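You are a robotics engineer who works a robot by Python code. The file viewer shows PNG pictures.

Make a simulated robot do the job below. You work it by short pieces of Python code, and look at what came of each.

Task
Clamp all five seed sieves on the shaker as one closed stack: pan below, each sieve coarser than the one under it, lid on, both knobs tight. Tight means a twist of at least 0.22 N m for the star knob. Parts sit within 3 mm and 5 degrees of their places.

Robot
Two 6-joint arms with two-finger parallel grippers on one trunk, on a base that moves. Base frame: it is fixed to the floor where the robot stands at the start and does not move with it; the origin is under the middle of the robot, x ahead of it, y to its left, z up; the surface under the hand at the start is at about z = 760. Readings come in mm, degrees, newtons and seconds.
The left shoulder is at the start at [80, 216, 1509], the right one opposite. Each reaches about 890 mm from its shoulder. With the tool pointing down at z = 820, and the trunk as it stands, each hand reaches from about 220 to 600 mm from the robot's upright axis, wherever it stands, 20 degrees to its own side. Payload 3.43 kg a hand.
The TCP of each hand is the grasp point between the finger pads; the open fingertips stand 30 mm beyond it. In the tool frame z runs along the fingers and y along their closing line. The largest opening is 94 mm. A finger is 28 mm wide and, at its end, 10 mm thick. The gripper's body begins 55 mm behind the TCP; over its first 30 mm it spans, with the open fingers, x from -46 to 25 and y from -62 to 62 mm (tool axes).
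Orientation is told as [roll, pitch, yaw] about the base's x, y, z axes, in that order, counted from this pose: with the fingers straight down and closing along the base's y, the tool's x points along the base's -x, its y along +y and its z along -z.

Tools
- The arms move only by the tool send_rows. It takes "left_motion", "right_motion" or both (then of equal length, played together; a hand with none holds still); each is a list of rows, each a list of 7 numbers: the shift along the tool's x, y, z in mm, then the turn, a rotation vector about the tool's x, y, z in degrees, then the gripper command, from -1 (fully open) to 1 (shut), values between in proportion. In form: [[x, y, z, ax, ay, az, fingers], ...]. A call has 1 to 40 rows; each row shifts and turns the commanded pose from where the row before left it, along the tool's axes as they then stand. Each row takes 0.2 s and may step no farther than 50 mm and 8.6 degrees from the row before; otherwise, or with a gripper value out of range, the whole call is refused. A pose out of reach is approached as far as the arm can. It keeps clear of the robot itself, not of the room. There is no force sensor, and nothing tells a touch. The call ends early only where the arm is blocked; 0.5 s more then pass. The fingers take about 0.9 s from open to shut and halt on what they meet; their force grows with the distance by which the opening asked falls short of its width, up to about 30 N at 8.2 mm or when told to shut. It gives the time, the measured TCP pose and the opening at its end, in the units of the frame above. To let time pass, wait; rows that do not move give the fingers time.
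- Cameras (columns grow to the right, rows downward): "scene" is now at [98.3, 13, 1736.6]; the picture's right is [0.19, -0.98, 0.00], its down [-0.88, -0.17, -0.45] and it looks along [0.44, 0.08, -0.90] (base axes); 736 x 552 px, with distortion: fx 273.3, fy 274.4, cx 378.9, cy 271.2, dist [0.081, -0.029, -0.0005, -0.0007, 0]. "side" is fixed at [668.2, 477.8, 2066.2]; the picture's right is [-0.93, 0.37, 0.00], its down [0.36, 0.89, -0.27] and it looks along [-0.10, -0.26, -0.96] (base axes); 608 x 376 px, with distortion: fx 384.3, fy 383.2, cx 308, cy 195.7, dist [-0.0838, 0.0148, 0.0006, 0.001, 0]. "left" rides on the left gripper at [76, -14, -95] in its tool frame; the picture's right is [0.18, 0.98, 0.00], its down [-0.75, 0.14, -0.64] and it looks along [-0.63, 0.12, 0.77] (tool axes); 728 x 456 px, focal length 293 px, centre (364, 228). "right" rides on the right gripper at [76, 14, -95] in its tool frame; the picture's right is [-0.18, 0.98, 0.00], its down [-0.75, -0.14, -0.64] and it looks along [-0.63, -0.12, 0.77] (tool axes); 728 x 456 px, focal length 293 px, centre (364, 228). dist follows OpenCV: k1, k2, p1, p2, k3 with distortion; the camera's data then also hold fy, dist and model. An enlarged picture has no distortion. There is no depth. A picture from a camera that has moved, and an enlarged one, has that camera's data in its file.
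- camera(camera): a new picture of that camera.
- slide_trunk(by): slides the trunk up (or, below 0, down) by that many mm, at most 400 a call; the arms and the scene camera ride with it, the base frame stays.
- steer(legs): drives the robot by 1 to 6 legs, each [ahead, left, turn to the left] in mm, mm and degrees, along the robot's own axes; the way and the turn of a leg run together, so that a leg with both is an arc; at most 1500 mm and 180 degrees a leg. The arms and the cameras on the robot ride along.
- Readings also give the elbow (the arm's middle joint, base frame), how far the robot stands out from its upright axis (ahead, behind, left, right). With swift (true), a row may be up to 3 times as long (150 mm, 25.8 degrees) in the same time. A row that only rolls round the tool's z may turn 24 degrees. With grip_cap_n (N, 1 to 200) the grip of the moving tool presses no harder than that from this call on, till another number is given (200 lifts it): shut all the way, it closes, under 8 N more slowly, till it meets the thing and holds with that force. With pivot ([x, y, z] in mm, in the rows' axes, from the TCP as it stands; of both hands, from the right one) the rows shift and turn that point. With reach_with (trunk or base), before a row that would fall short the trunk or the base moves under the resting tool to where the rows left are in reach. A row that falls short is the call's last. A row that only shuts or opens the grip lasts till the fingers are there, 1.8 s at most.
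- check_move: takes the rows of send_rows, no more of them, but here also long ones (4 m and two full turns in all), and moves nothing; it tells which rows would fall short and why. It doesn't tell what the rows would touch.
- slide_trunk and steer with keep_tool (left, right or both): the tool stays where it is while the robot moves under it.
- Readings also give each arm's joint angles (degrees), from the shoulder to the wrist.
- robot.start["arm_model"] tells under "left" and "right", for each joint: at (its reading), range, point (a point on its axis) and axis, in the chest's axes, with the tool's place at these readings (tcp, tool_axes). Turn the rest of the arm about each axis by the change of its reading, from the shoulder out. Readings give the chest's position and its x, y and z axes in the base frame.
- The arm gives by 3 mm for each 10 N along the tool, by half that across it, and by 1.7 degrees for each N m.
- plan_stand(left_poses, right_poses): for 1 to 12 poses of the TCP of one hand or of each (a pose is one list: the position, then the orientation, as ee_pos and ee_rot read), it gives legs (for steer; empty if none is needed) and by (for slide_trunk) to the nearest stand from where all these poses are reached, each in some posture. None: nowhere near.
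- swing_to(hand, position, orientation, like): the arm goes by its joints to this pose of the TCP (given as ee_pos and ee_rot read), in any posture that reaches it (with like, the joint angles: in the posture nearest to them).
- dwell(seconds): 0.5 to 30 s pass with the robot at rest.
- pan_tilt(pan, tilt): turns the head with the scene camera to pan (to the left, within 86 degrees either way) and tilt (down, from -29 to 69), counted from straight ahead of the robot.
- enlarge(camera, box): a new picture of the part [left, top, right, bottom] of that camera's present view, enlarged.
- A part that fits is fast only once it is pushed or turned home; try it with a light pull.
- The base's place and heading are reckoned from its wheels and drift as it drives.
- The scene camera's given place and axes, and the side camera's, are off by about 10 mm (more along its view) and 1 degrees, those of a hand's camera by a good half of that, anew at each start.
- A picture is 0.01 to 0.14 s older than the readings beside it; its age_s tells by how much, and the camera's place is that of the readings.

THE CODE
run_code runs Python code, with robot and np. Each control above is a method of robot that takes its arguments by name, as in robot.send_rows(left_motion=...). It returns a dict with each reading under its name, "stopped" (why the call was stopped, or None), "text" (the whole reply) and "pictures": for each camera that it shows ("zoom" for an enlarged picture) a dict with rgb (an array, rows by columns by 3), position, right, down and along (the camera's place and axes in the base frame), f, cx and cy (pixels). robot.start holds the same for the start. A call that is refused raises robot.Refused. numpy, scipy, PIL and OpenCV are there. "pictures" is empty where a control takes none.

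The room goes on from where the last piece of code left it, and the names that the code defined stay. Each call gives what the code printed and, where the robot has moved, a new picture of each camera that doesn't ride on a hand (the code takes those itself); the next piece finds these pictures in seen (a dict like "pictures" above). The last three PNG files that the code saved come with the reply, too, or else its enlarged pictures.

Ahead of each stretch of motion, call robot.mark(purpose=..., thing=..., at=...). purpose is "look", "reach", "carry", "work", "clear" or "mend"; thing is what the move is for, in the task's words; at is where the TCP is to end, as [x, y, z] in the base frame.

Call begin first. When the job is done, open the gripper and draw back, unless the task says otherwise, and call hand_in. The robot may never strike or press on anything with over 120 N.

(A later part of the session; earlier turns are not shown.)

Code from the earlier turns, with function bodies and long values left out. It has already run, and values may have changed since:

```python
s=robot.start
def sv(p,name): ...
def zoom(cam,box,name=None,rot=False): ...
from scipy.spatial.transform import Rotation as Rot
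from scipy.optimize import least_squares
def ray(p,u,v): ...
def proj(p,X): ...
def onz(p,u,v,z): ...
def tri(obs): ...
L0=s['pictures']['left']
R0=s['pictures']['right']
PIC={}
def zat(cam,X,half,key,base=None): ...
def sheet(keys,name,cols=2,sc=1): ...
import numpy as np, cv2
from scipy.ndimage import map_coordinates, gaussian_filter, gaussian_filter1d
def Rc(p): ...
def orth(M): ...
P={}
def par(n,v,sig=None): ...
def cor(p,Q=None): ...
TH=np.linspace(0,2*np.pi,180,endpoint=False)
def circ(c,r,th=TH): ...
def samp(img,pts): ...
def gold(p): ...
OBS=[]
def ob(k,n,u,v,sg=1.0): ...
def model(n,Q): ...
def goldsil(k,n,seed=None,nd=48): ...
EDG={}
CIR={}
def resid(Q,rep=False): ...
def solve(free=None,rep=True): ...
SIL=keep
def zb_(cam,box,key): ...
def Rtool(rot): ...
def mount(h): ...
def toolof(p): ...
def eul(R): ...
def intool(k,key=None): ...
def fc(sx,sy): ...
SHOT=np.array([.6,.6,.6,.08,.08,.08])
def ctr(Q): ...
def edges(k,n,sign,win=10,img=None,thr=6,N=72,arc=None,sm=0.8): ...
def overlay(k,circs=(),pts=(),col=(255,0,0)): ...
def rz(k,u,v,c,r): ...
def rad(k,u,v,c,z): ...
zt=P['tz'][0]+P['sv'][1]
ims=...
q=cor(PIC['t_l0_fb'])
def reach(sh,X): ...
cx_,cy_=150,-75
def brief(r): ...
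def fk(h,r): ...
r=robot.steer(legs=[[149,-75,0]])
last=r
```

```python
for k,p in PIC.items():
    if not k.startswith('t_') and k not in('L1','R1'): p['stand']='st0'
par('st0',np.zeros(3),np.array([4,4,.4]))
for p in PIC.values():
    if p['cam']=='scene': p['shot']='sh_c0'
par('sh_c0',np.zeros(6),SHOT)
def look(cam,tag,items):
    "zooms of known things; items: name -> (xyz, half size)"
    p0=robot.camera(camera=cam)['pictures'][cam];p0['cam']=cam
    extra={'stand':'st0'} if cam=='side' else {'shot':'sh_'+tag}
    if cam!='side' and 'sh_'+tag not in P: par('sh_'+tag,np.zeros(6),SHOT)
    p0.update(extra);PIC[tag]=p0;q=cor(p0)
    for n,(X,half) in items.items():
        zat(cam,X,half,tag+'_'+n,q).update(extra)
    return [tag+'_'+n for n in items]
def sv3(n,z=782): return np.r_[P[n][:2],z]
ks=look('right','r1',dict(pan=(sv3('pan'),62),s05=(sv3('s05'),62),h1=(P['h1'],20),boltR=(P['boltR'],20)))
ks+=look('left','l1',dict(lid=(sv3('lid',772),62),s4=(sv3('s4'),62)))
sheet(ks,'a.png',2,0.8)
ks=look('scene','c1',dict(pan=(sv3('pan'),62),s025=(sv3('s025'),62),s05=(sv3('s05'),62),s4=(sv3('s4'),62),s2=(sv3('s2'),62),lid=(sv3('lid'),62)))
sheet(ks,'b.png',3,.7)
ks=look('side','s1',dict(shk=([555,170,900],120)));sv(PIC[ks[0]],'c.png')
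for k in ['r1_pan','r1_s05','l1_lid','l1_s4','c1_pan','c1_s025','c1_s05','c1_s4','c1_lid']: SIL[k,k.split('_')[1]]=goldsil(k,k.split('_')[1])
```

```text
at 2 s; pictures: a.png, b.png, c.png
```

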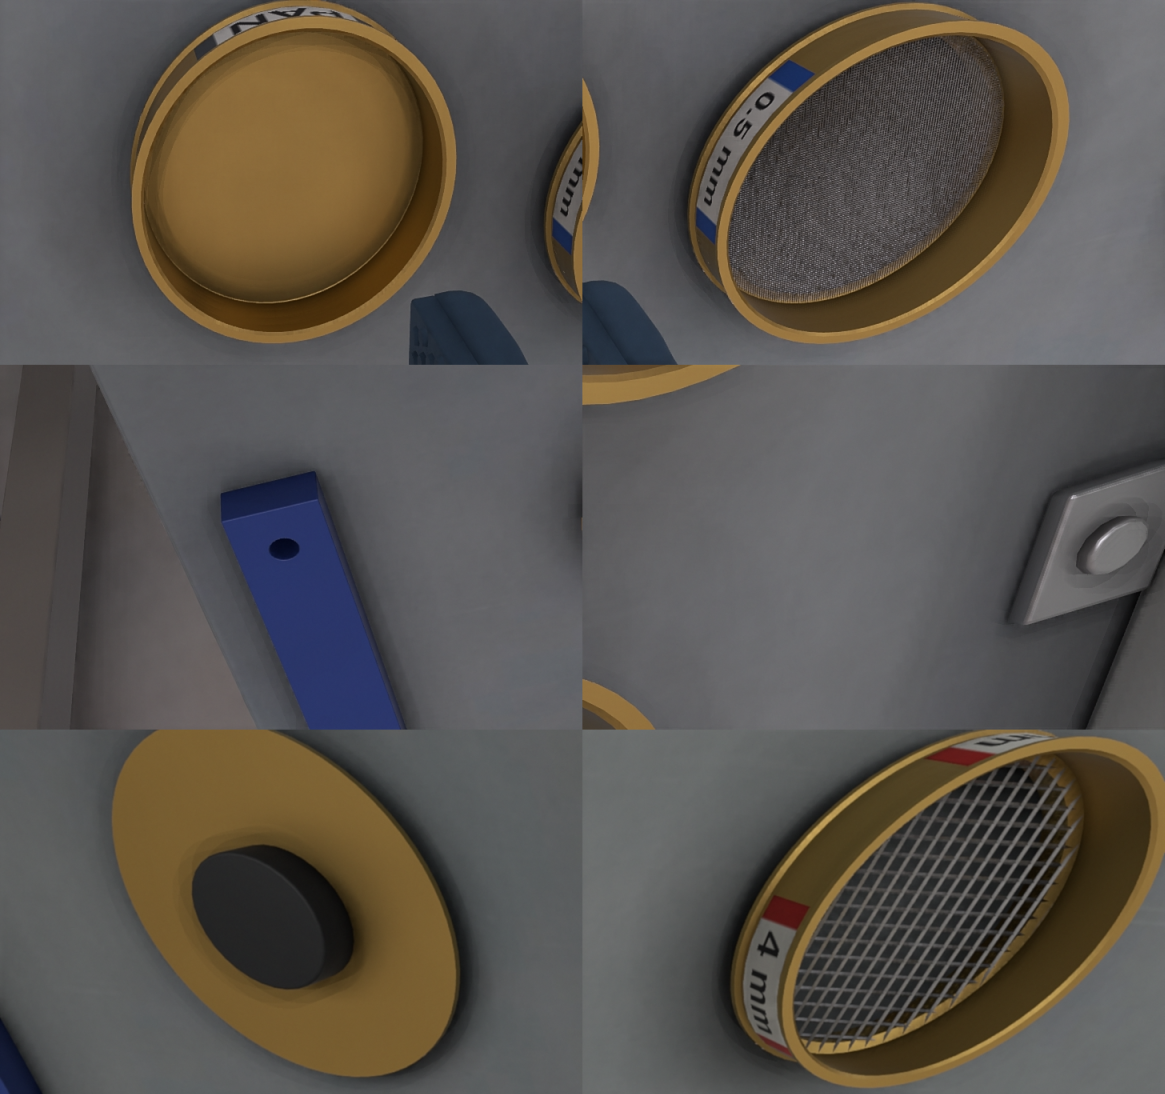

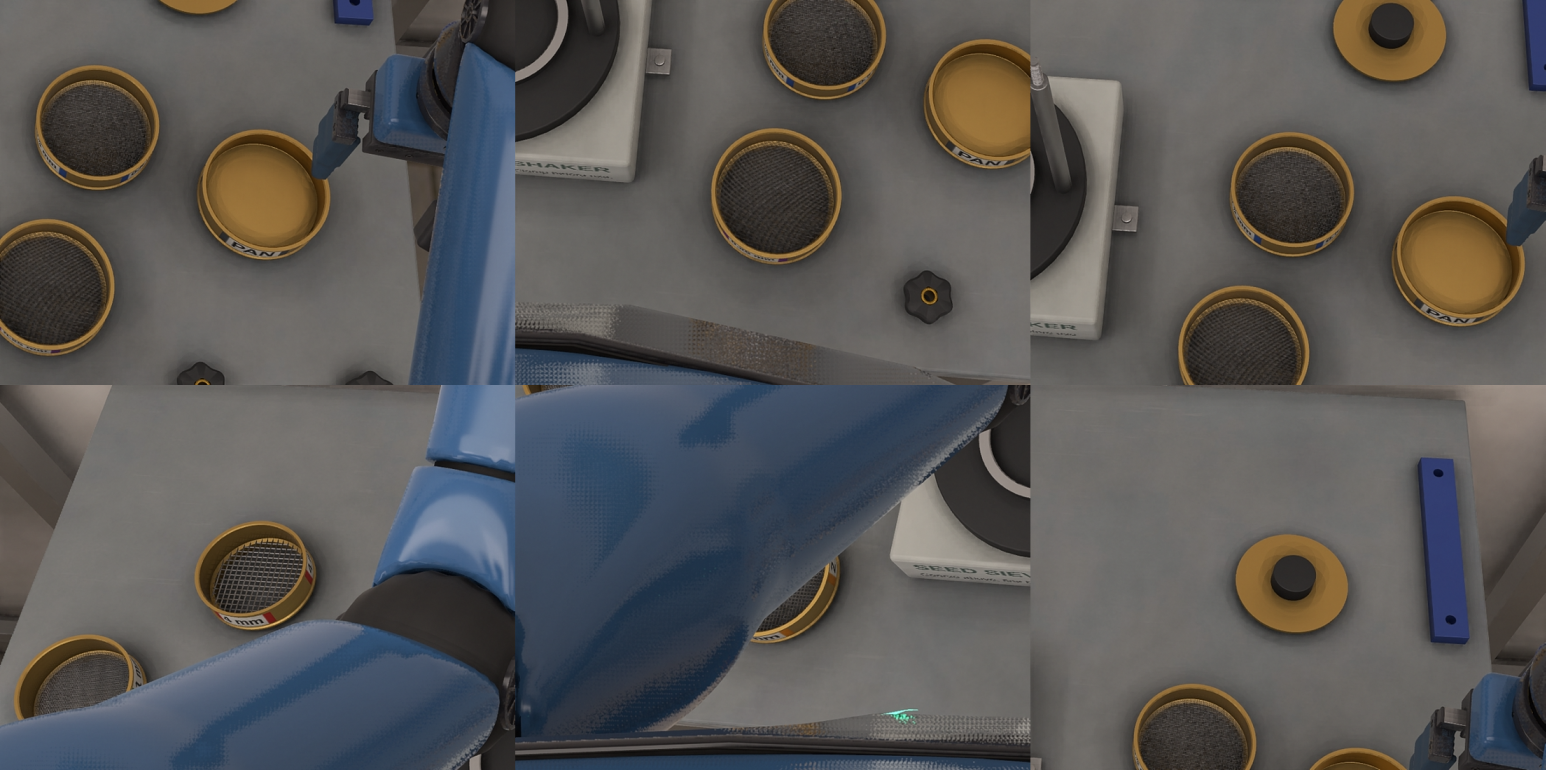

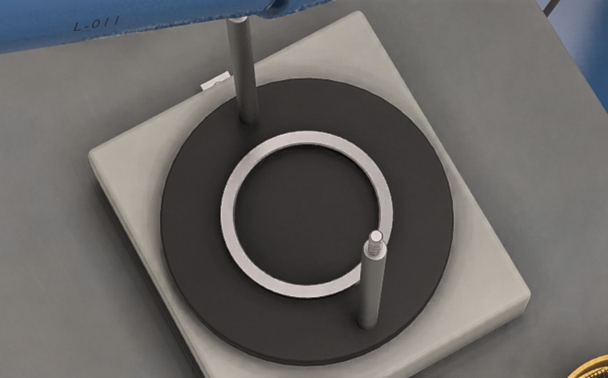

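```python
ob('r1_h1','h1',355,230);ob('r1_boltR','boltR',672,222.5,2);ob('s1_shk','rodL',376,235.5)
EDG['s1_shk','ro']=edges('s1_shk','ro',-1,thr=20);EDG['s1_shk','ri']=edges('s1_shk','ri',1,thr=20)
solve()
def est(h,r,p=None):
    Rs=[Rtool(r[h+'_ee_rot']),fk(h,r)[0]];Ts=[np.array(r[h+'_ee_pos']),fk(h,r)[1]]
    if p is not None: R,T=toolof(p);Rs.append(R);Ts.append(T)
    return orth(sum(Rs)),np.mean(Ts,0)
CMD={h:est(h,last,PIC[h[0].upper()+'1']) for h in('left','right')};GR={'left':-1.,'right':-1.}
print(CMD)
from scipy.spatial.transform import Slerp
def gw(w): return 1-2*w/94.
def plan(h,wps,yaw=None,R1=None,w=None,vmax=42,amax=8.,blend=35,N=None,rs=(0,1),gs=(0,1),start=None):
    "smooth path through waypoints; the turn runs over the part rs of the way, the fingers over gs"
    R0_,T0=start or CMD[h]
    if yaw is not None: R1=Rtool([0,0,yaw])
    if R1 is None: R1=R0_
    W=[T0]+[np.array(x,float) for x in wps];pts=[W[0]]
    for i in range(1,len(W)-1):
        a,b_=W[i-1]-W[i],W[i+1]-W[i];la,lb=np.linalg.norm(a),np.linalg.norm(b_)
        A=W[i]+a/la*min(blend,la*(.9 if i==1 else .5));B=W[i]+b_/lb*min(blend,lb*(.9 if i==len(W)-2 else .5))
        pts+=[(1-t)**2*A+2*t*(1-t)*W[i]+t*t*B for t in np.linspace(0,1,12)]
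    pts=np.array(pts+[W[-1]]);L=np.r_[0,np.cumsum(np.linalg.norm(np.diff(pts,axis=0),axis=1)+1e-9)]
    rv=Rot.from_matrix(R0_.T@R1).as_rotvec();ang=np.degrees(np.linalg.norm(rv))
    def ease(t,a=.3):
        return np.where(t<a,t*t/(2*a),np.where(t>1-a,1-a-(1-t)**2/(2*a),t-a/2))/(1-a)
    n=N or 1
    while True:
        t=np.arange(n+1)/n;u=ease(t);v=ease(np.clip((t-rs[0])/(rs[1]-rs[0]),0,1),.15)
        if N or (np.diff(u).max()*L[-1]<=vmax and np.diff(v).max()*ang<=amax): break
        n+=1
    Ts=np.stack([np.interp(u*L[-1],L,pts[:,i]) for i in range(3)],1);Rs=[R0_@Rot.from_rotvec(rv*x).as_matrix() for x in v]
    g1=GR[h] if w is None else gw(w);g=GR[h]+(g1-GR[h])*np.clip((t-gs[0])/(gs[1]-gs[0]),0,1)
    rows=[list(np.r_[Rs[i].T@(Ts[i+1]-Ts[i]),np.degrees(Rot.from_matrix(Rs[i].T@Rs[i+1]).as_rotvec()),g[i+1]].astype(float)) for i in range(n)]
    return [[float(x) for x in row] for row in rows]
def apply(h,rows):
    R,T=CMD[h]
    for row in rows: T=T+R@row[:3];R=R@Rot.from_rotvec(np.radians(row[3:6])).as_matrix()
    CMD[h]=(R,T);GR[h]=rows[-1][6]
def status(h,r):
    R,T=CMD[h];print(h,'cmd',T,eul(R),'| read',r[h+'_ee_pos'],r[h+'_ee_rot'],'fk',fk(h,r)[1],'w',r[h+'_width'],'j',r[h+'_joint angles'])
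def send(left=None,right=None,**kw):
    global last
    a={}
    if left and right:
        n=max(len(left),len(right));left=left+[[0]*6+[left[-1][6]]]*(n-len(left));right=right+[[0]*6+[right[-1][6]]]*(n-len(right))
    if left:a['left_motion']=left
    if right:a['right_motion']=right
    r=robot.send_rows(**a,**kw);last=r
    for h,x in(('left',left),('right',right)):
        if x: apply(h,x);status(h,r)
    print('t',r['time_s'],'stopped',r['stopped'],'trunk',r['trunk travel left (down, up)'],r['chest position'])
    if r['stopped']: print(r['text']);raise RuntimeError('stopped')
    return r
def chk(**k): print(robot.check_move(**{h+'_motion':v for h,v in k.items()})['text'])
RG=50.2
def gripat(h,c,yaw,z):
    y=Rtool([0,0,yaw])[:,1];return np.r_[np.array(c[:2])+(1 if h=='right' else -1)*RG*y[:2],z]
d=P['rodL']-P['rodR'];YS=np.degrees(np.arctan2(d[1],d[0]));print('rod line',YS,ctr(P))
rr=plan('right',[gripat('right',P['pan'],85,945)],yaw=85,w=30);ll=plan('left',[[700,330,1122],gripat('left',P['s1'],-45,985)],yaw=-45,w=30,blend=120)
print(len(rr),len(ll));chk(right=rr);chk(left=ll)
```

```text
cam_scene [ 8.51  1.02  2.19  0.06 -1.5  -0.35] +- [1.03 1.36 1.35 0.09 0.08 0.08]
cam_side [0.79 0.93 4.49 0.58 0.1  0.  ] +- [1.64 1.57 1.72 0.06 0.07 0.08]
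cam_left [-2.81 -9.23 11.41  0.12 -0.4  -0.02] +- [0.21 0.28 0.88 0.07 0.07 0.07]
cam_right [-1.66 -2.32 -3.05 -0.09  0.17  0.17] +- [0.32 0.38 0.96 0.1  0.11 0.08]
k1 [ 418.23 -214.81  779.87] +- [0.89 0.59 2.  ]
k2 [ 437.9  -345.61  779.87] +- [1.01 1.03 2.  ]
lidtop [ 803.06 -166.19  784.16] +- [0.9  0.6  1.62]
h1 [ 790.06 -314.61  772.11] +- [1.04 0.75 1.25]
h2 [ 952.81 -293.86  772.1 ] +- [1.21 0.95 1.25]
boltR [572.32  38.61 765.53] +- [0.8  0.69 1.37]
boltL [539.76 299.99 765.53] +- [0.94 0.93 1.37]
rodR [ 566.51   87.9  1060.89] +- [0.73 0.61 0.97]
rodL [ 545.67  250.71 1060.88] +- [0.8  0.75 0.97]
tz [758.87] +- [2.74]
sv [52.87 34.98 52.72 10.    7.59] +- [0.1  2.55 0.1  5.   2.55]
panh [34.82] +- [2.55]
lidg [52.75 10.48  8.29] +- [0.11 2.55 2.55]
pan [ 585.55 -246.62] +- [0.76 0.55]
s025 [471.72 -82.05] +- [0.7  0.52]
s05 [617.47 -99.63] +- [0.74 0.5 ]
s1 [555.27 617.17] +- [1.13 1.24]
s2 [407.27 379.02] +- [0.93 0.93]
s4 [704.48 506.12] +- [1.06 1.08]
lid [ 803.05 -166.2 ] +- [0.9  0.59]
fg [13.48 47.04 29.97] +- [0.14 0.29 0.3 ]
sh_l0 [ 0.25  0.17 -0.14  0.05 -0.02 -0.03] +- [0.51 0.52 0.37 0.06 0.07 0.06]
sh_r0 [-0.21 -0.28  0.1   0.   -0.01 -0.01] +- [0.51 0.52 0.42 0.07 0.07 0.06]
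ring [840.83  58.07  49.22] +- [1.1  0.12 0.1 ]
st0 [ 0.72  0.32 -0.15] +- [0.66 0.83 0.06]
sh_c0 [-0.03  0.12  0.14  0.01  0.03  0.  ] +- [0.55 0.55 0.5  0.06 0.06 0.06]
sh_r1 [-0.26  0.45 -0.35 -0.    0.03  0.03] +- [0.51 0.5  0.42 0.07 0.07 0.07]
sh_l1 [-0.02  0.13  0.29 -0.02  0.    0.01] +- [0.52 0.51 0.37 0.06 0.07 0.06]
sh_c1 [ 0.04 -0.16 -0.14  0.03  0.02  0.02] +- [0.55 0.55 0.5  0.06 0.06 0.06]
cost 188.8441631712287 1859
{'left': (array([[-1.,  0.,  0.],
       [ 0.,  1., -0.],
       [-0., -0., -1.]]), array([ 759.3,  123.6, 1122. ])), 'right': (array([[-1.,  0.,  0.],
       [ 0.,  1., -0.],
       [-0., -0., -1.]]), array([ 549.7, -301.2, 1000.4]))}
rod line 97.29325105207403 [556.1 169.3]
13 19
every row is in reach
left hand would fall short: row 3, 4, 5, 6, 7 (row 3: joint 5 at its end (1 is at the shoulder); short by 19.0 mm and 2.0 degrees; another posture of the arm reaches the last pose; with reach_with the robot looks for a place from which the rows are in reach)
at 2 s; pictures: scene, side
```

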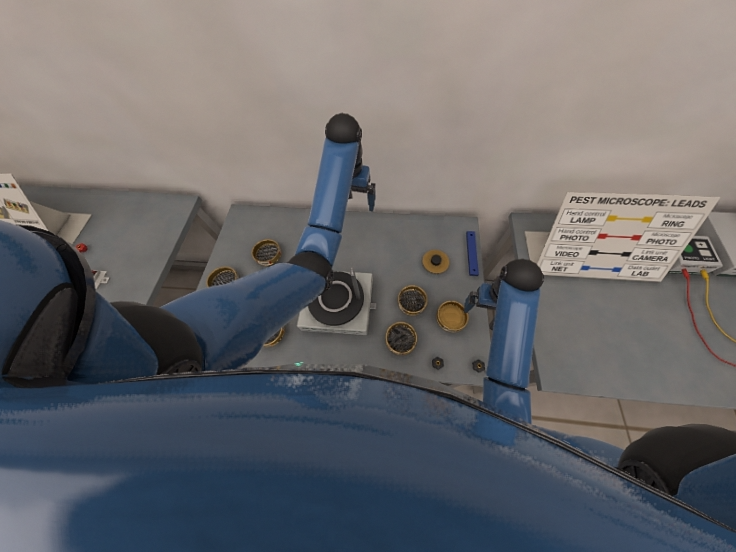

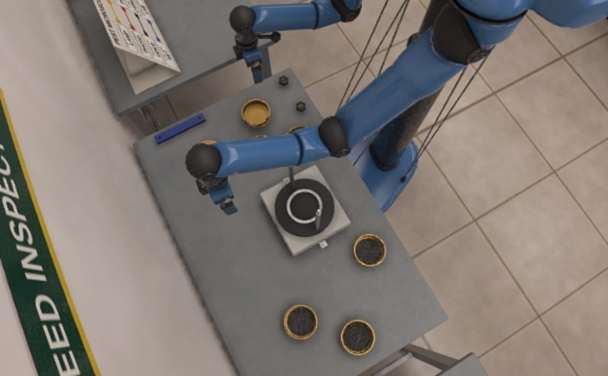

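```python
np.set_printoptions(precision=1,suppress=True,linewidth=200)
ll=plan('left',[[745,360,1105],gripat('left',P['s1'],-35,965)],yaw=-35,w=30,blend=200)
rr=plan('right',[gripat('right',P['pan'],85,945)],yaw=85,w=30,N=len(ll))
t=robot.check_move(left_motion=ll,right_motion=rr)['text'];print(t)
if 'short' not in t:
    robot.mark(purpose='reach',thing='pan',at=[float(x) for x in gripat('right',P['pan'],85,860)])
    send(left=ll,right=rr)
    z0=last['trunk travel left (down, up)'][1]
    def trunk(by):
        global last
        z0=last['trunk travel left (down, up)'][1]
        last=robot.slide_trunk(by=float(by));dz=z0-last['trunk travel left (down, up)'][1]
        for h in CMD: CMD[h]=(CMD[h][0],CMD[h][1]+[0,0,dz]);status(h,last)
        print('t',last['time_s'],last['stopped'],last['trunk travel left (down, up)'],last['chest position'])
    trunk(-85+z0)
    ks=look('right','r2',dict(pan=(sv3('pan'),58)))+look('left','l2',dict(s1=(sv3('s1'),58)))
    sheet(['r2','l2']+[overlay(k,model(k.split('_')[1],P)) for k in ks],'a.png')
    for k in('r2','l2'): R,T=toolof(PIC[k]);print(k,T,eul(R))
```

```text
every row is in reach
left cmd [526.5 576.1 965. ] [  0.   0. -35.] | read [529.4, 576.0, 964.5] [0.0, 0.1, -35.2] fk [528.3 575.  965.3] w 29.9 j [55.6, 29.9, 0.0, 59.1, -0.1, -89.0, -90.6]
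right cmd [ 535.5 -242.2  945. ] [-0.  0. 85.] | read [535.5, -243.0, 943.6] [0.1, 0.1, 84.9] fk [ 535.4 -243.7  944.1] w 30.0 j [-9.2, -7.1, 0.0, 104.6, 0.0, -97.6, -75.7]
t 6.3 stopped None trunk [-840.0, 0.0] [148.7, -77.2, 1508.4]
left cmd [526.5 576.1 880. ] [  0.   0. -35.] | read [528.1, 575.5, 880.5] [0.0, 0.1, -35.0] fk [527.1 575.3 880. ] w 29.9 j [55.7, 29.7, 0.0, 59.4, -0.1, -89.1, -90.6]
right cmd [ 535.5 -242.2  860. ] [-0.  0. 85.] | read [535.3, -243.0, 860.0] [0.1, 0.1, 84.8] fk [ 534.9 -242.7  859. ] w 30.0 j [-9.3, -7.2, 0.0, 104.7, 0.0, -97.6, -75.6]
t 7.9 None [-755.0, 85.0] [148.8, -76.7, 1423.2]
r2 [ 536.  -242.9  858.8] [ 0.1  0.1 84.7]
l2 [528.4 575.6 879.7] [  0.    0.2 -35. ]
at 8 s; pictures: scene, side, a.png
```

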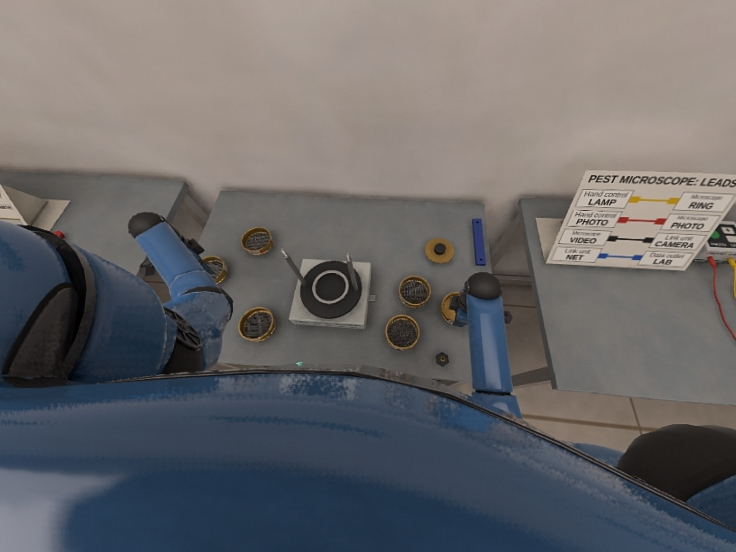

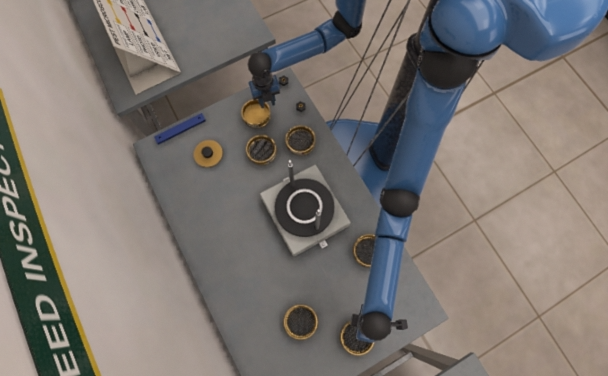

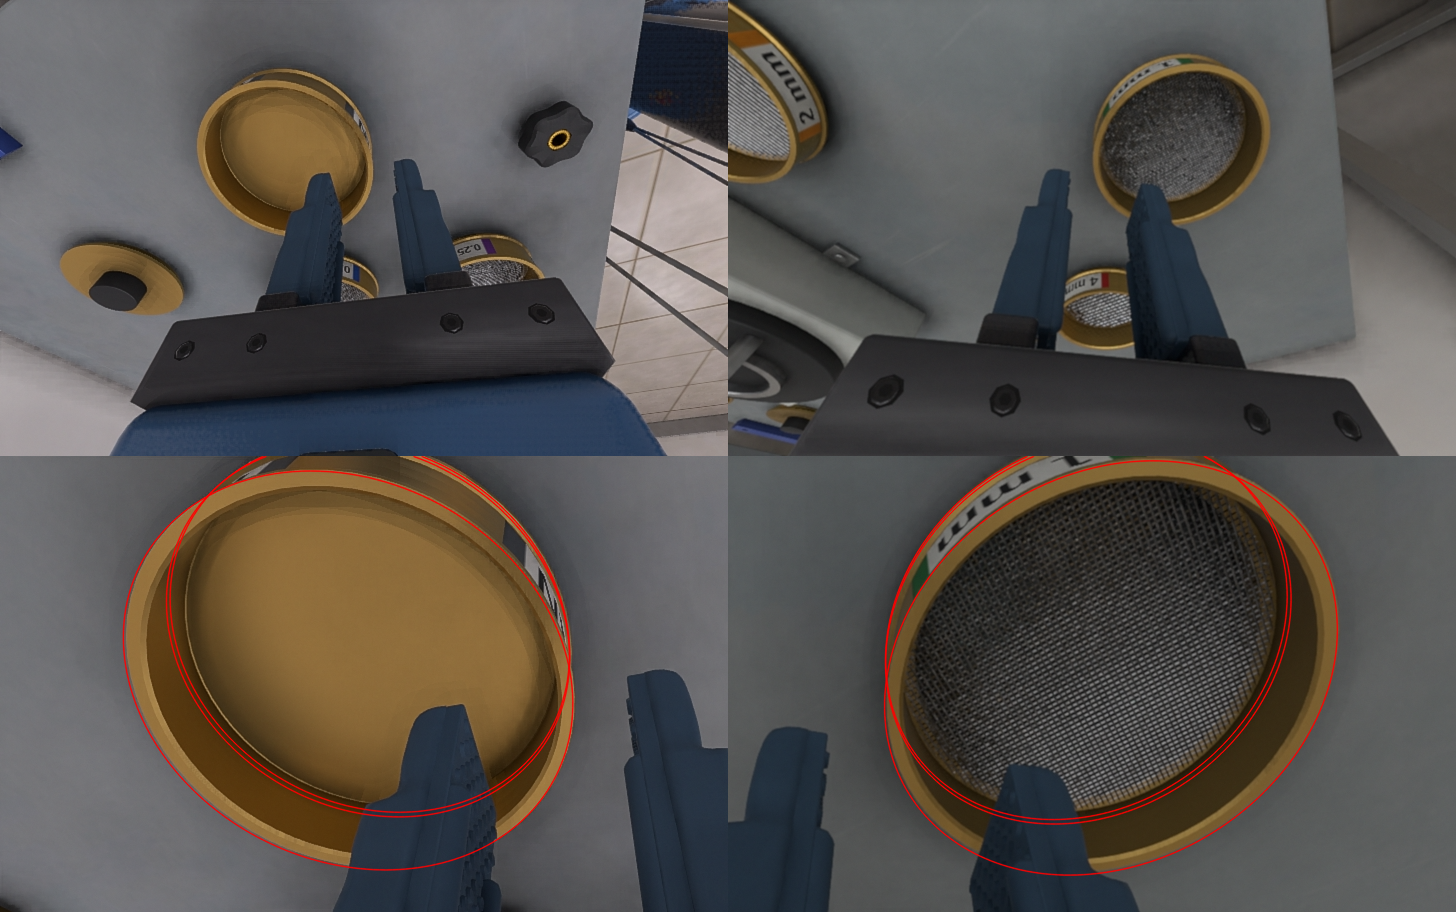

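```python
ks=look('right','r2',dict(pan=(sv3('pan'),72),k1=(P['k1'],25),lid=(sv3('lid',772),62)))+look('left','l2',dict(s1=(sv3('s1'),72),boltL=(P['boltL'],20)))
ks+=look('scene','c2',dict(shk=([556,170,900],100),s2=(sv3('s2'),70),s4=(sv3('s4'),70)))+look('side','s2',dict(shk=([556,170,940],110)))
for k in['r2_pan','r2_lid','l2_s1','c2_s2','c2_s4']: SIL[k,k.split('_')[1]]=goldsil(k,k.split('_')[1])
for k in['c2_shk']: EDG[k,'ro']=edges(k,'ro',-1,thr=20);EDG[k,'ri']=edges(k,'ri',1,thr=20)
def crop(k,X,n=30,sc=6,mark=True):
    "blown-up patch round the predicted place; the cross is the prediction"
    u,v=proj(cor(PIC[k]),X)[0];M=np.array([[sc,0,(n-u)*sc],[0,sc,(n-v)*sc]],float)
    im=cv2.warpAffine(PIC[k]['rgb'],M,(2*n*sc,2*n*sc),flags=cv2.INTER_CUBIC)
    if mark: cv2.drawMarker(im,(n*sc,n*sc),(255,0,0),cv2.MARKER_CROSS,14,1)
    print(k,'pred %.1f %.1f'%(u,v));return im
sheet([crop('c2_shk',P['rodR']),crop('c2_shk',P['rodL']),crop('s2_shk',P['rodR']),crop('s2_shk',P['rodL']),crop('r2_k1',P['k1'],90,2),crop('l2_boltL',P['boltL'],90,2)],'a.png',3)
sheet(['c2_shk','r2_k1','r2_lid','s2_shk'],'b.png')
```

```text
c2_shk pred 486.6 121.6
c2_shk pred 99.1 99.1
s2_shk pred 226.9 -4.2
s2_shk pred 377.9 253.7
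r2_k1 pred 363.2 229.3
l2_boltL pred 363.4 226.6
at 8 s; pictures: a.png, b.png
```

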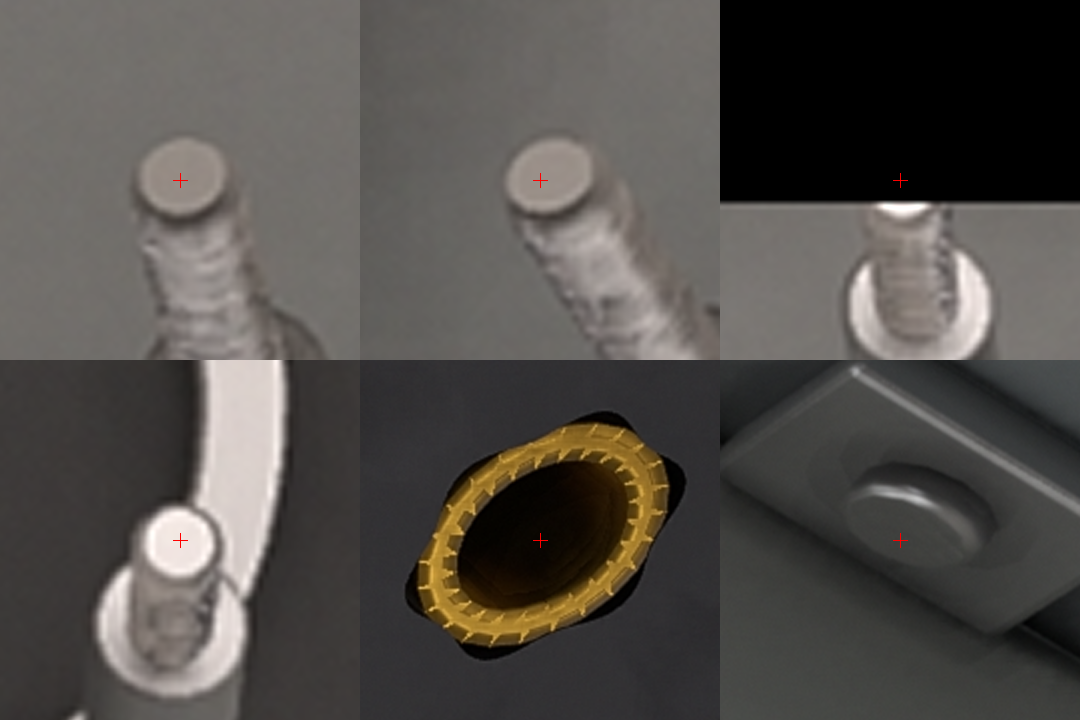

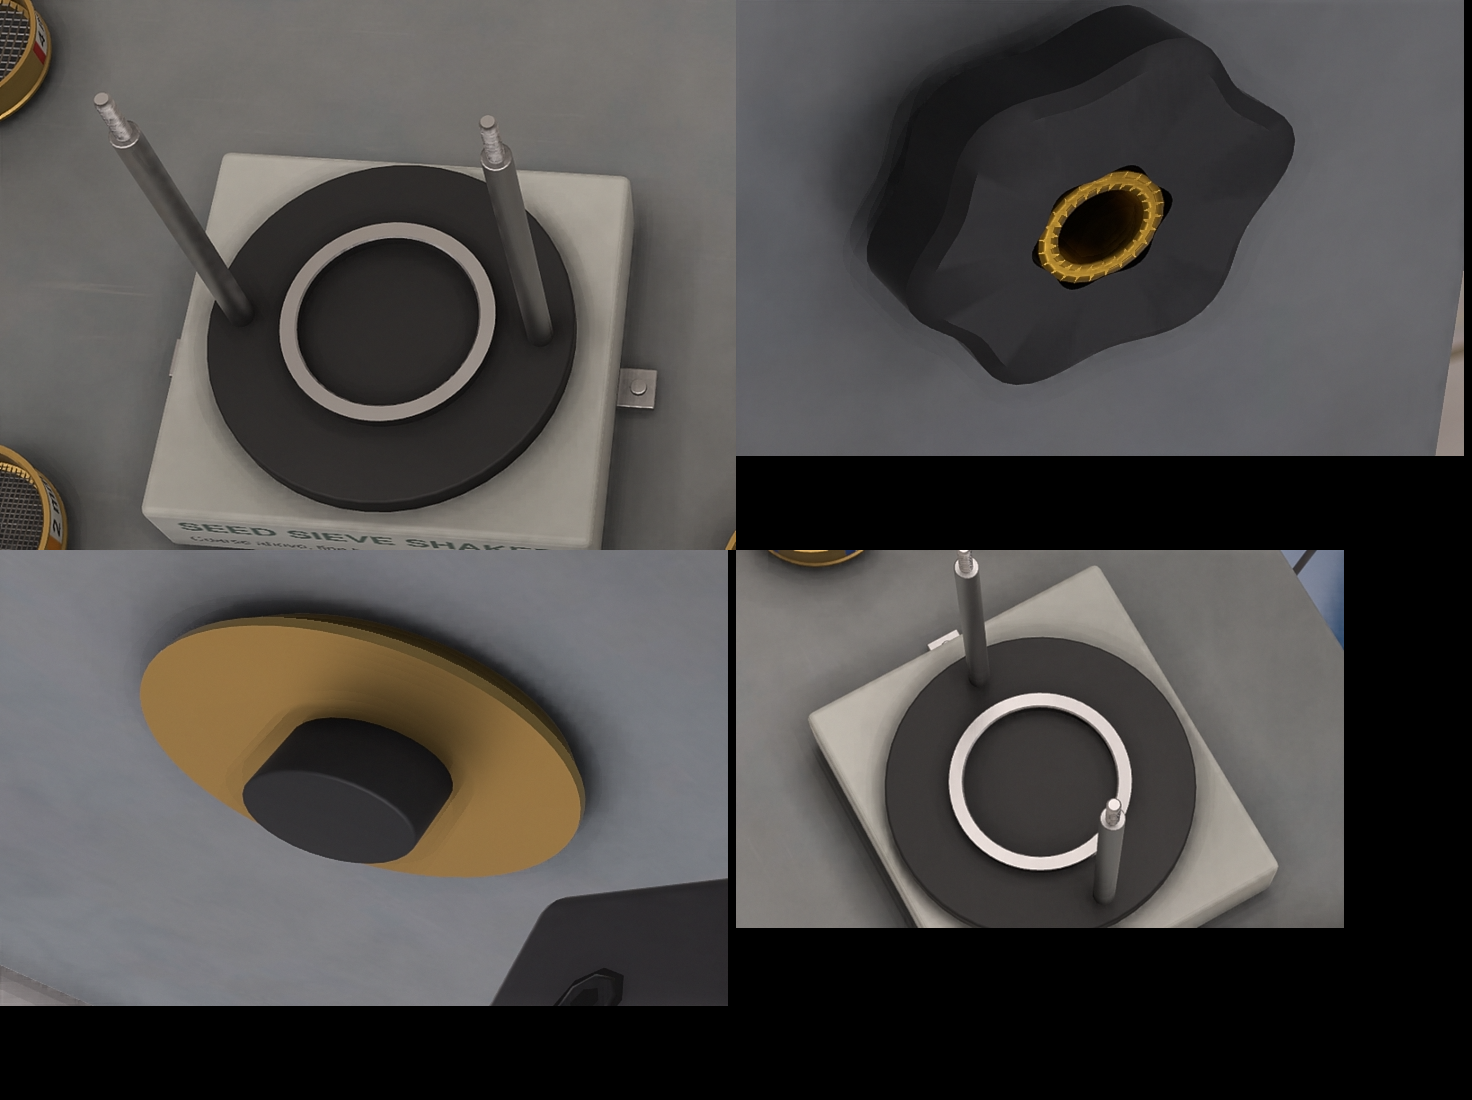

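```python
ob('c2_shk','rodR',487,121);ob('c2_shk','rodL',100.8,98.3);ob('s2_shk','rodL',377.8,254);ob('r2_k1','k1',364.5,226.5,2);ob('l2_boltL','boltL',368.5,219,3);ob('c2_shk','boltR',638,386.5)
par('lidk',19,5);CIR['lk']=lambda Q:(Q['lidtop'],Q['lidk'][0])
EDG['r2_lid','lk']=np.array([[243,247],[270,278],[330,305],[375,312.5],[416,286],[385,251],[330,226],[285,221.]])
solve()
print(ctr(P))
```

```text
cam_scene [ 8.31  1.1   1.51  0.06 -1.49 -0.35] +- [0.79 0.87 1.09 0.06 0.06 0.06]
cam_side [0.83 0.84 3.61 0.57 0.1  0.  ] +- [1.39 1.37 1.19 0.05 0.06 0.06]
cam_left [-2.76 -9.25 11.21  0.1  -0.42 -0.02] +- [0.18 0.28 0.7  0.07 0.06 0.06]
cam_right [-1.6  -2.36 -3.29 -0.11  0.15  0.13] +- [0.23 0.33 0.74 0.08 0.07 0.06]
k1 [ 417.93 -214.98  779.46] +- [0.52 0.44 0.79]
k2 [ 437.66 -345.97  779.47] +- [0.59 0.56 0.79]
lidtop [ 803.12 -166.53  786.02] +- [0.52 0.44 0.73]
h1 [ 790.02 -314.91  771.83] +- [0.65 0.57 0.82]
h2 [ 952.8  -294.16  771.83] +- [0.74 0.75 0.83]
boltR [572.18  38.6  765.07] +- [0.52 0.51 0.84]
boltL [539.63 300.24 765.07] +- [0.63 0.6  0.84]
rodR [ 566.36   88.   1060.89] +- [0.45 0.39 0.74]
rodL [ 545.58  250.84 1060.88] +- [0.49 0.44 0.74]
tz [758.38] +- [2.61]
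sv [52.91 35.16 52.78 10.    7.86] +- [0.06 2.54 0.07 5.   2.54]
panh [35.09] +- [2.54]
lidg [52.75 10.55  7.65] +- [0.07 2.54 2.54]
pan [ 585.34 -246.81] +- [0.48 0.4 ]
s025 [471.44 -82.1 ] +- [0.46 0.37]
s05 [617.29 -99.74] +- [0.45 0.37]
s1 [555.28 617.66] +- [0.67 0.57]
s2 [406.96 379.4 ] +- [0.58 0.48]
s4 [704.58 506.47] +- [0.61 0.52]
lid [ 803.13 -166.57] +- [0.51 0.43]
fg [13.51 47.1  29.97] +- [0.12 0.22 0.3 ]
sh_l0 [ 0.27  0.25 -0.25  0.06  0.   -0.02] +- [0.47 0.47 0.33 0.05 0.07 0.06]
sh_r0 [-0.31 -0.34 -0.02  0.01  0.   -0.03] +- [0.49 0.49 0.39 0.06 0.07 0.06]
ring [840.61  58.08  49.21] +- [0.71 0.08 0.07]
st0 [ 0.68  0.45 -0.17] +- [0.52 0.66 0.05]
sh_c0 [0.05 0.1  0.17 0.02 0.04 0.  ] +- [0.53 0.52 0.47 0.05 0.05 0.06]
sh_r1 [-0.35  0.41 -0.43 -0.    0.05  0.  ] +- [0.45 0.44 0.38 0.06 0.07 0.06]
sh_l1 [-0.08  0.34  0.15 -0.02  0.    0.  ] +- [0.48 0.44 0.33 0.05 0.06 0.05]
sh_c1 [ 0.09 -0.19 -0.16  0.03  0.03  0.01] +- [0.53 0.52 0.47 0.05 0.05 0.05]
sh_r2 [ 0.17 -0.13  0.16  0.02 -0.02  0.04] +- [0.44 0.47 0.38 0.07 0.07 0.06]
sh_l2 [ 0.12 -0.03  0.32 -0.02 -0.02  0.01] +- [0.51 0.53 0.37 0.07 0.08 0.07]
sh_c2 [-0.12  0.05 -0.    0.01  0.02  0.02] +- [0.53 0.5  0.5  0.05 0.05 0.05]
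lidk [19.28] +- [0.18]
cost 250.03569465397274 2273
[556.  169.4]
at 8 s; pictures: none, as the robot has not moved
```

```python
def mark(purpose,thing,at): robot.mark(purpose=purpose,thing=thing,at=[round(float(x),1) for x in at])
def grip(h,w,**kw):
    rows=[[0]*6+[gw(w)]];return send(**{h:rows},**kw)
def go(h,wps,kw={},**k):
    rows=plan(h,wps,**k);t=robot.check_move(**{h+'_motion':rows})['text']
    if 'short' in t: print(t);raise RuntimeError('out of reach')
    return send(**{h:rows},**kw)
CMD['right']=(Rtool([0.05,0.05,84.85]),CMD['right'][1]+[0,-0.7,-0.7])
CMD['left']=(Rtool([0,0.1,-35.05]),CMD['left'][1]+[1.5,-0.6,0.1])
ZG=805.5
X=gripat('right',P['pan'],85,ZG);mark('reach','pan',X)
rows=plan('right',[X],yaw=85,w=22,vmax=20)
send(right=rows+[[0]*6+[1]])
def held(h,tag,half=75):
    R,T=CMD[h];c=T+R@[0,-RG if h=='right' else RG,22]
    ks=look(h,tag,dict(held=(c,half)));return ks[0]
k=held('right','r3');R,T=toolof(PIC['r3']);print(T,eul(R))
sheet(['r3',overlay(k,model('pan',P))],'a.png')
```

```text
right cmd [ 535.3 -242.4  805.5] [ 0.  0. 85.] | read [536.6, -241.7, 806.4] [-0.2, -0.1, 85.2] fk [ 534.8 -241.6  806. ] w 4.4 j [-9.5, -6.8, 0.0, 94.8, 0.0, -87.8, -75.8]
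t 9.8 stopped None trunk [-755.0, 85.0] [149.1, -76.6, 1423.2]
[ 536.8 -241.9  806.5] [-0.1  0.  85.1]
at 10 s; pictures: scene, side, a.png
```

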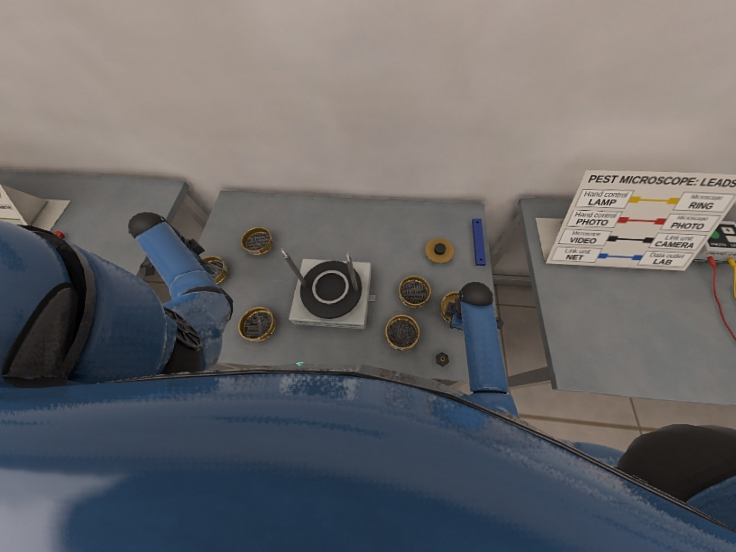

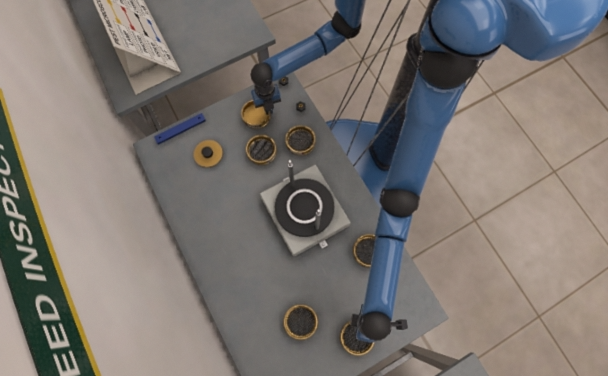

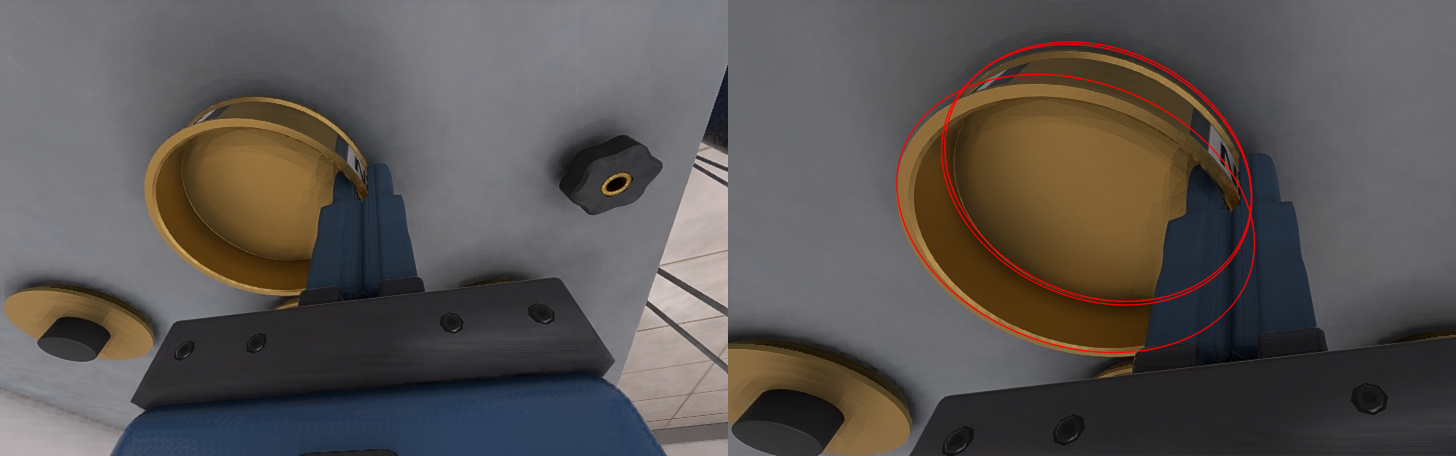

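```python
def tcam(k):
    "corrected camera in the tool frame"
    p={a:v for a,v in PIC[k].items() if a not in('_R','shot','stand')};Rm,tm=mount(p['cam'])
    p.update(position=tm,right=Rm[:,0],down=Rm[:,1],along=Rm[:,2]);return cor(p)
def pose_circ(x,z,r,th,flip):
    "x: centre of the top rim (3) and tilt (2, deg); z: height above the top rim"
    R=cv2.Rodrigues(np.radians([x[3],x[4],0]))[0]
    return np.stack([r*np.cos(th),r*np.sin(th),np.full(len(th),z*flip)],1)@R.T+x[:3]
def fitshape(q,x0,feats,flip=-1,wins=(14,7,3),sig=(20,20,20,5,5),N=90,show=None,thr=2.5):
    "feats: (z, r, side, sign): side 'near'/'far'/'all' of the camera; sign +1 brighter outside, 0 any"
    im=q['rgb'].astype(float);H,W=im.shape[:2]
    g=[gaussian_filter(im[...,i],0.9) for i in range(3)];lum=(g[0]+g[1])/2;blue=(g[2]-g[0])>8
    x=np.array(x0,float);xp=x.copy();th=np.linspace(0,2*np.pi,N,endpoint=False)
    for win in wins:
        M=[]
        for z,r,side,sign in feats:
            X=pose_circ(x,z,r,th,flip);nr3=pose_circ(x,z,r+1,th,flip)-X;v=q['position']-X;face=(nr3*v).sum(1)/np.linalg.norm(v,axis=1)
            sel={'near':face>.15,'far':face<-.15,'all':face<2}[side]
            a=proj(q,X);t=proj(q,pose_circ(x,z,r,th+.01,flip))-a;nr=np.stack([t[:,1],-t[:,0]],1);nr/=np.linalg.norm(nr,axis=1)[:,None]
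            nr*=np.sign(((proj(q,X+nr3)-a)*nr).sum(1))[:,None];ss=np.arange(-win,win+.01,.25)
            for i in np.nonzero(sel)[0]:
                e,d=a[i],nr[i]
                if min(e[0],e[1],W-1-e[0],H-1-e[1])<win+1: continue
                pp=e+ss[:,None]*d
                if samp(blue.astype(float),pp).max()>.5: continue
                gr=np.gradient(samp(lum,pp))*4;gr=abs(gr) if sign==0 else gr*sign;j=gr.argmax()
                if gr[j]<thr or j<2 or j>len(ss)-3: continue
                w=np.clip(gr-.6*gr[j],0,None)*(abs(ss-ss[j])<2);M.append((z,r,th[i],*(e+d*(w@ss)/w.sum()),*d))
        M=np.array(M)
        def F(x):
            R=cv2.Rodrigues(np.radians([x[3],x[4],0]))[0]
            X=np.stack([M[:,1]*np.cos(M[:,2]),M[:,1]*np.sin(M[:,2]),M[:,0]*flip],1)@R.T+x[:3]
            return np.r_[((proj(q,X)-M[:,3:5])*M[:,5:7]).sum(1),(x-xp)/np.array(sig)]
        so=least_squares(F,x,loss='cauchy',f_scale=max(win/6,.7));x=so.x
    r=F(x)[:-5];out=q['rgb'].copy()
    for z,rr,side,sign in feats: cv2.polylines(out,[np.int32(proj(q,pose_circ(x,z,rr,TH,flip))*16)],True,(255,0,0),1,cv2.LINE_AA,4)
    for m in M: cv2.circle(out,(int(round(m[3])),int(round(m[4]))),1,(0,255,255),-1)
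    print('fit',np.array2string(x,precision=2),'n',len(r),'mad %.2f'%np.median(abs(r)),[ (z,rr,round(float(np.median(r[(M[:,0]==z)&(M[:,1]==rr)])),1)) for z,rr,_,_ in feats if ((M[:,0]==z)&(M[:,1]==rr)).any()])
    return x,out
FS=[(0,52.9,'all',-1),(-1,48.3,'far',1),(0,49.5,'near',1),(-27.3,52.8,'near',-1)]
k2=look('right','r3',dict(big=(CMD['right'][1]+CMD['right'][0]@[0,-RG,22],62)))[0]
xa,o1=fitshape(cor(PIC['r2_pan']),np.r_[P['pan'],793.5,0,0],FS,flip=1,wins=(6,3))
xb,o2=fitshape(tcam(k2),[-3,-50.2,13,0,0],FS)
sheet([PIC['r2_pan']['rgb'],o1,PIC[k2]['rgb'],o2],'a.png')
```

```text
fit [ 585.27 -246.77  793.5     0.37   -0.58] n 149 mad 0.53 [(0, 52.9, 0.4), (-1, 48.3, -1.0), (0, 49.5, -0.8), (-27.3, 52.8, 0.2)]
fit [ -1.19 -50.35  13.01   0.03  -0.44] n 133 mad 0.49 [(0, 52.9, 0.4), (-1, 48.3, -0.6), (0, 49.5, -1.5), (-27.3, 52.8, -0.0)]
at 10 s; pictures: a.png
```

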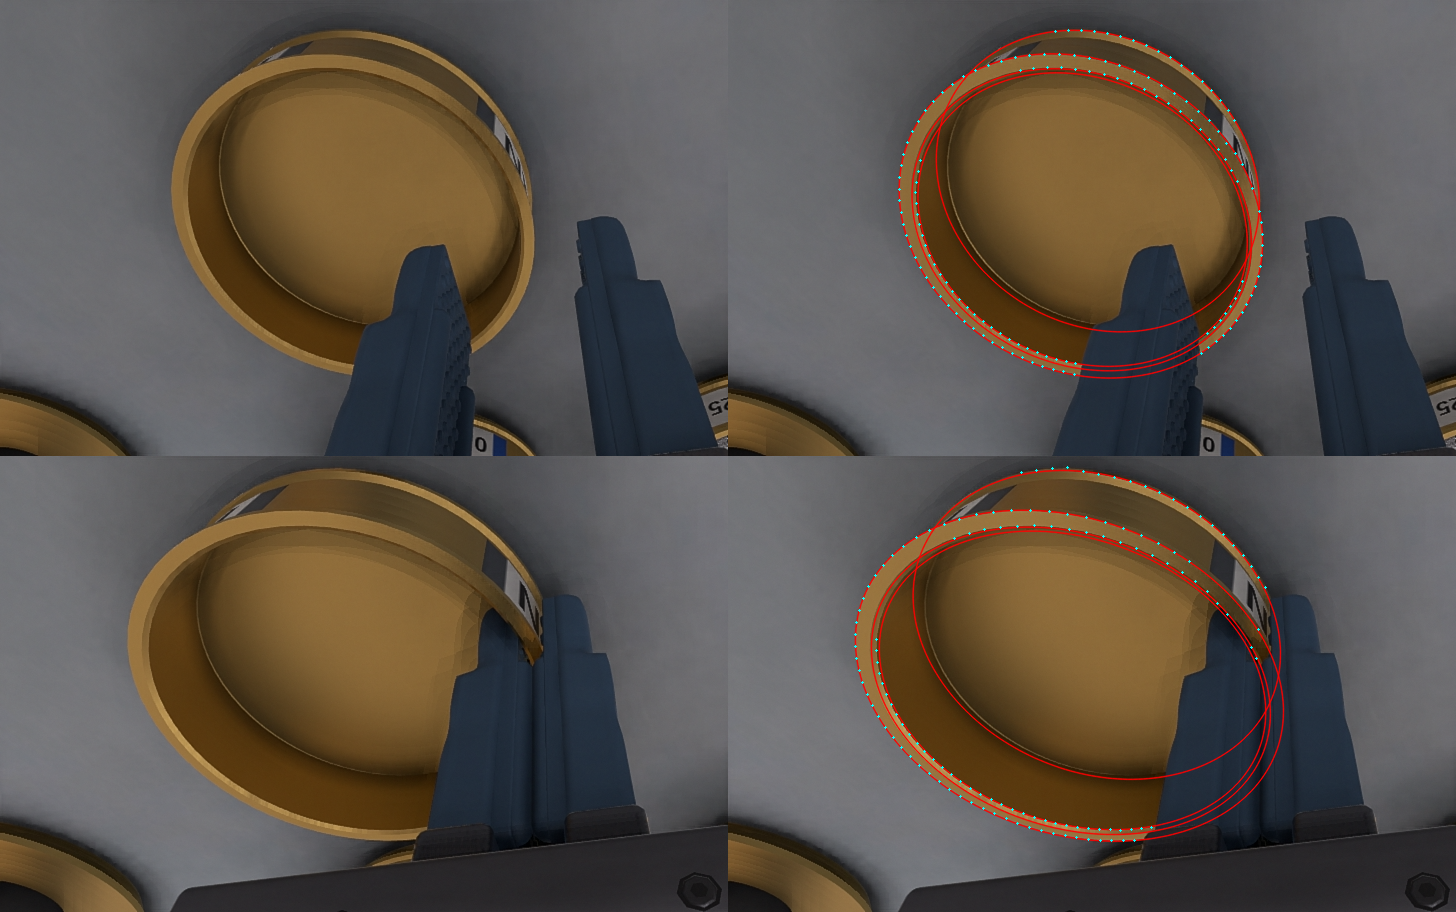

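```python
FS=[(0,52.8,'all',-1),(-1,48.7,'far',1),(0,50.0,'near',1),(-27.3,52.8,'near',-1)]
def poses(h,rows):
    R,T=CMD[h];out=[]
    for row in rows: T=T+R@row[:3];R=R@Rot.from_rotvec(np.radians(row[3:6])).as_matrix();out.append((R,T))
    return out
def rodgap(h,rows,pts):
    "least gap of tool-frame discs (x,y,r) to the rods"
    return [round(float(min(np.linalg.norm((T+R@[x,y,0])[:2]-P[n][:2])-7-r for R,T in poses(h,rows) for n in('rodR','rodL'))),1) for x,y,r in pts]
def tcp_for(c,yaw,off,z): return np.r_[np.array(c[:2])-(Rtool([0,0,yaw])@[off[0],off[1],0])[:2],z]
C=ctr(P);Wd=np.array([np.cos(np.radians(YS-90)),np.sin(np.radians(YS-90)),0]);Ud=np.array([-Wd[1],Wd[0],0])
X=tcp_for(C,YS,xb,897);T=CMD['right'][1]
rows=plan('right',[[T[0],T[1],885],X-95*Wd-22*Ud+[0,0,14],X],yaw=YS,blend=60,rs=(.15,.7))
print(len(rows),rodgap('right',rows,[(0,-50,53),(76,14,22),(-35,0,30)]))
for R,T in poses('right',rows): print(T)
chk(right=rows)
```

```text
18 [18.9, 35.5, 32.8]
[ 535.3 -242.4  809.4]
[ 535.3 -242.4  820.9]
[ 534.9 -241.3  840.2]
[ 532.1 -232.4  865.3]
[ 523.5 -206.   885. ]
[ 510.9 -167.4  890.3]
[ 498.  -127.8  893. ]
[485.1 -88.2 895.8]
[472.2 -48.7 898.6]
[459.4  -9.1 901.4]
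[446.5  30.5 904.2]
[433.6  70.1 906.9]
[430.4 110.4 908.2]
[450.  138.  905.5]
[473.9 149.9 901.9]
[491.8 156.5 899.2]
[502.6 160.5 897.5]
[506.2 161.8 897. ]
right hand would fall short: row 12, 13 (row 12: the arm would meet the robot's body; short by 34.0 mm and 1.0 degrees; no clear posture reaches the last pose from here; it does with the base 0.0 mm ahead and 100.0 to the left; it does with the tool turned by [9.0, 12.0, 0.0] degrees about the base axes; with reach_with the robot looks for a place from which the rows are in reach)
at 10 s; pictures: scene, side
```

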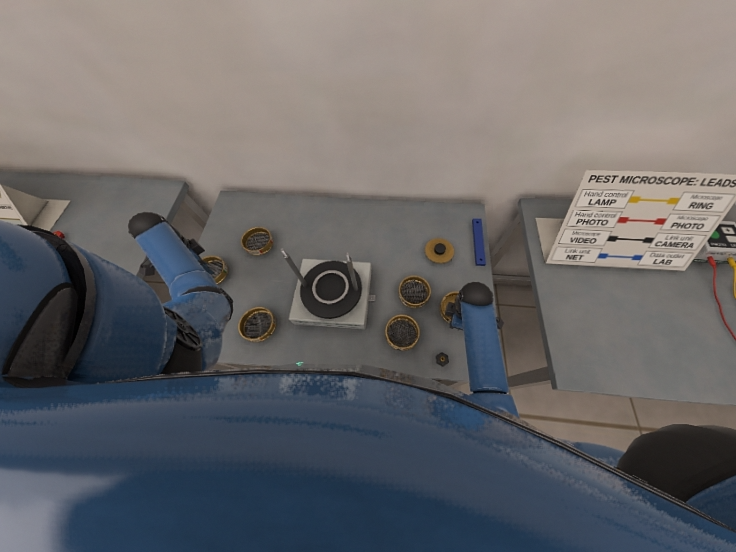

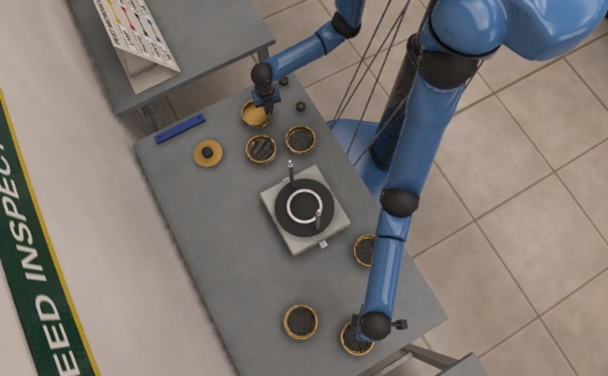

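```python
def okpath(h,wps,**k):
    t=robot.check_move(**{h+'_motion':plan(h,wps,**k)})['text'];return 'short' not in t
for z in(905,950):
    for y in(0,40,70,100,130,160):
        lo,hi=380,500
        for _ in range(5):
            m=(lo+hi)/2
            if okpath('right',[[560,y-40,z],[m,y,z]],yaw=100,vmax=48): hi=m
            else: lo=m
        print(z,y,hi,'az %.1f r %.0f'%(np.degrees(np.arctan2(y+292,hi-229)),np.hypot(y+292,hi-229)))
```

```text
905 0 395.0 az 60.4 r 336
905 40 443.75 az 57.1 r 395
905 70 462.5 az 57.2 r 431
905 100 481.25 az 57.2 r 466
905 130 500 az 57.3 r 502
905 160 500 az 59.1 r 527
950 0 395.0 az 60.4 r 336
950 40 443.75 az 57.1 r 395
950 70 462.5 az 57.2 r 431
950 100 481.25 az 57.2 r 466
950 130 500 az 57.3 r 502
950 160 500 az 59.1 r 527
at 10 s; pictures: scene, side
```

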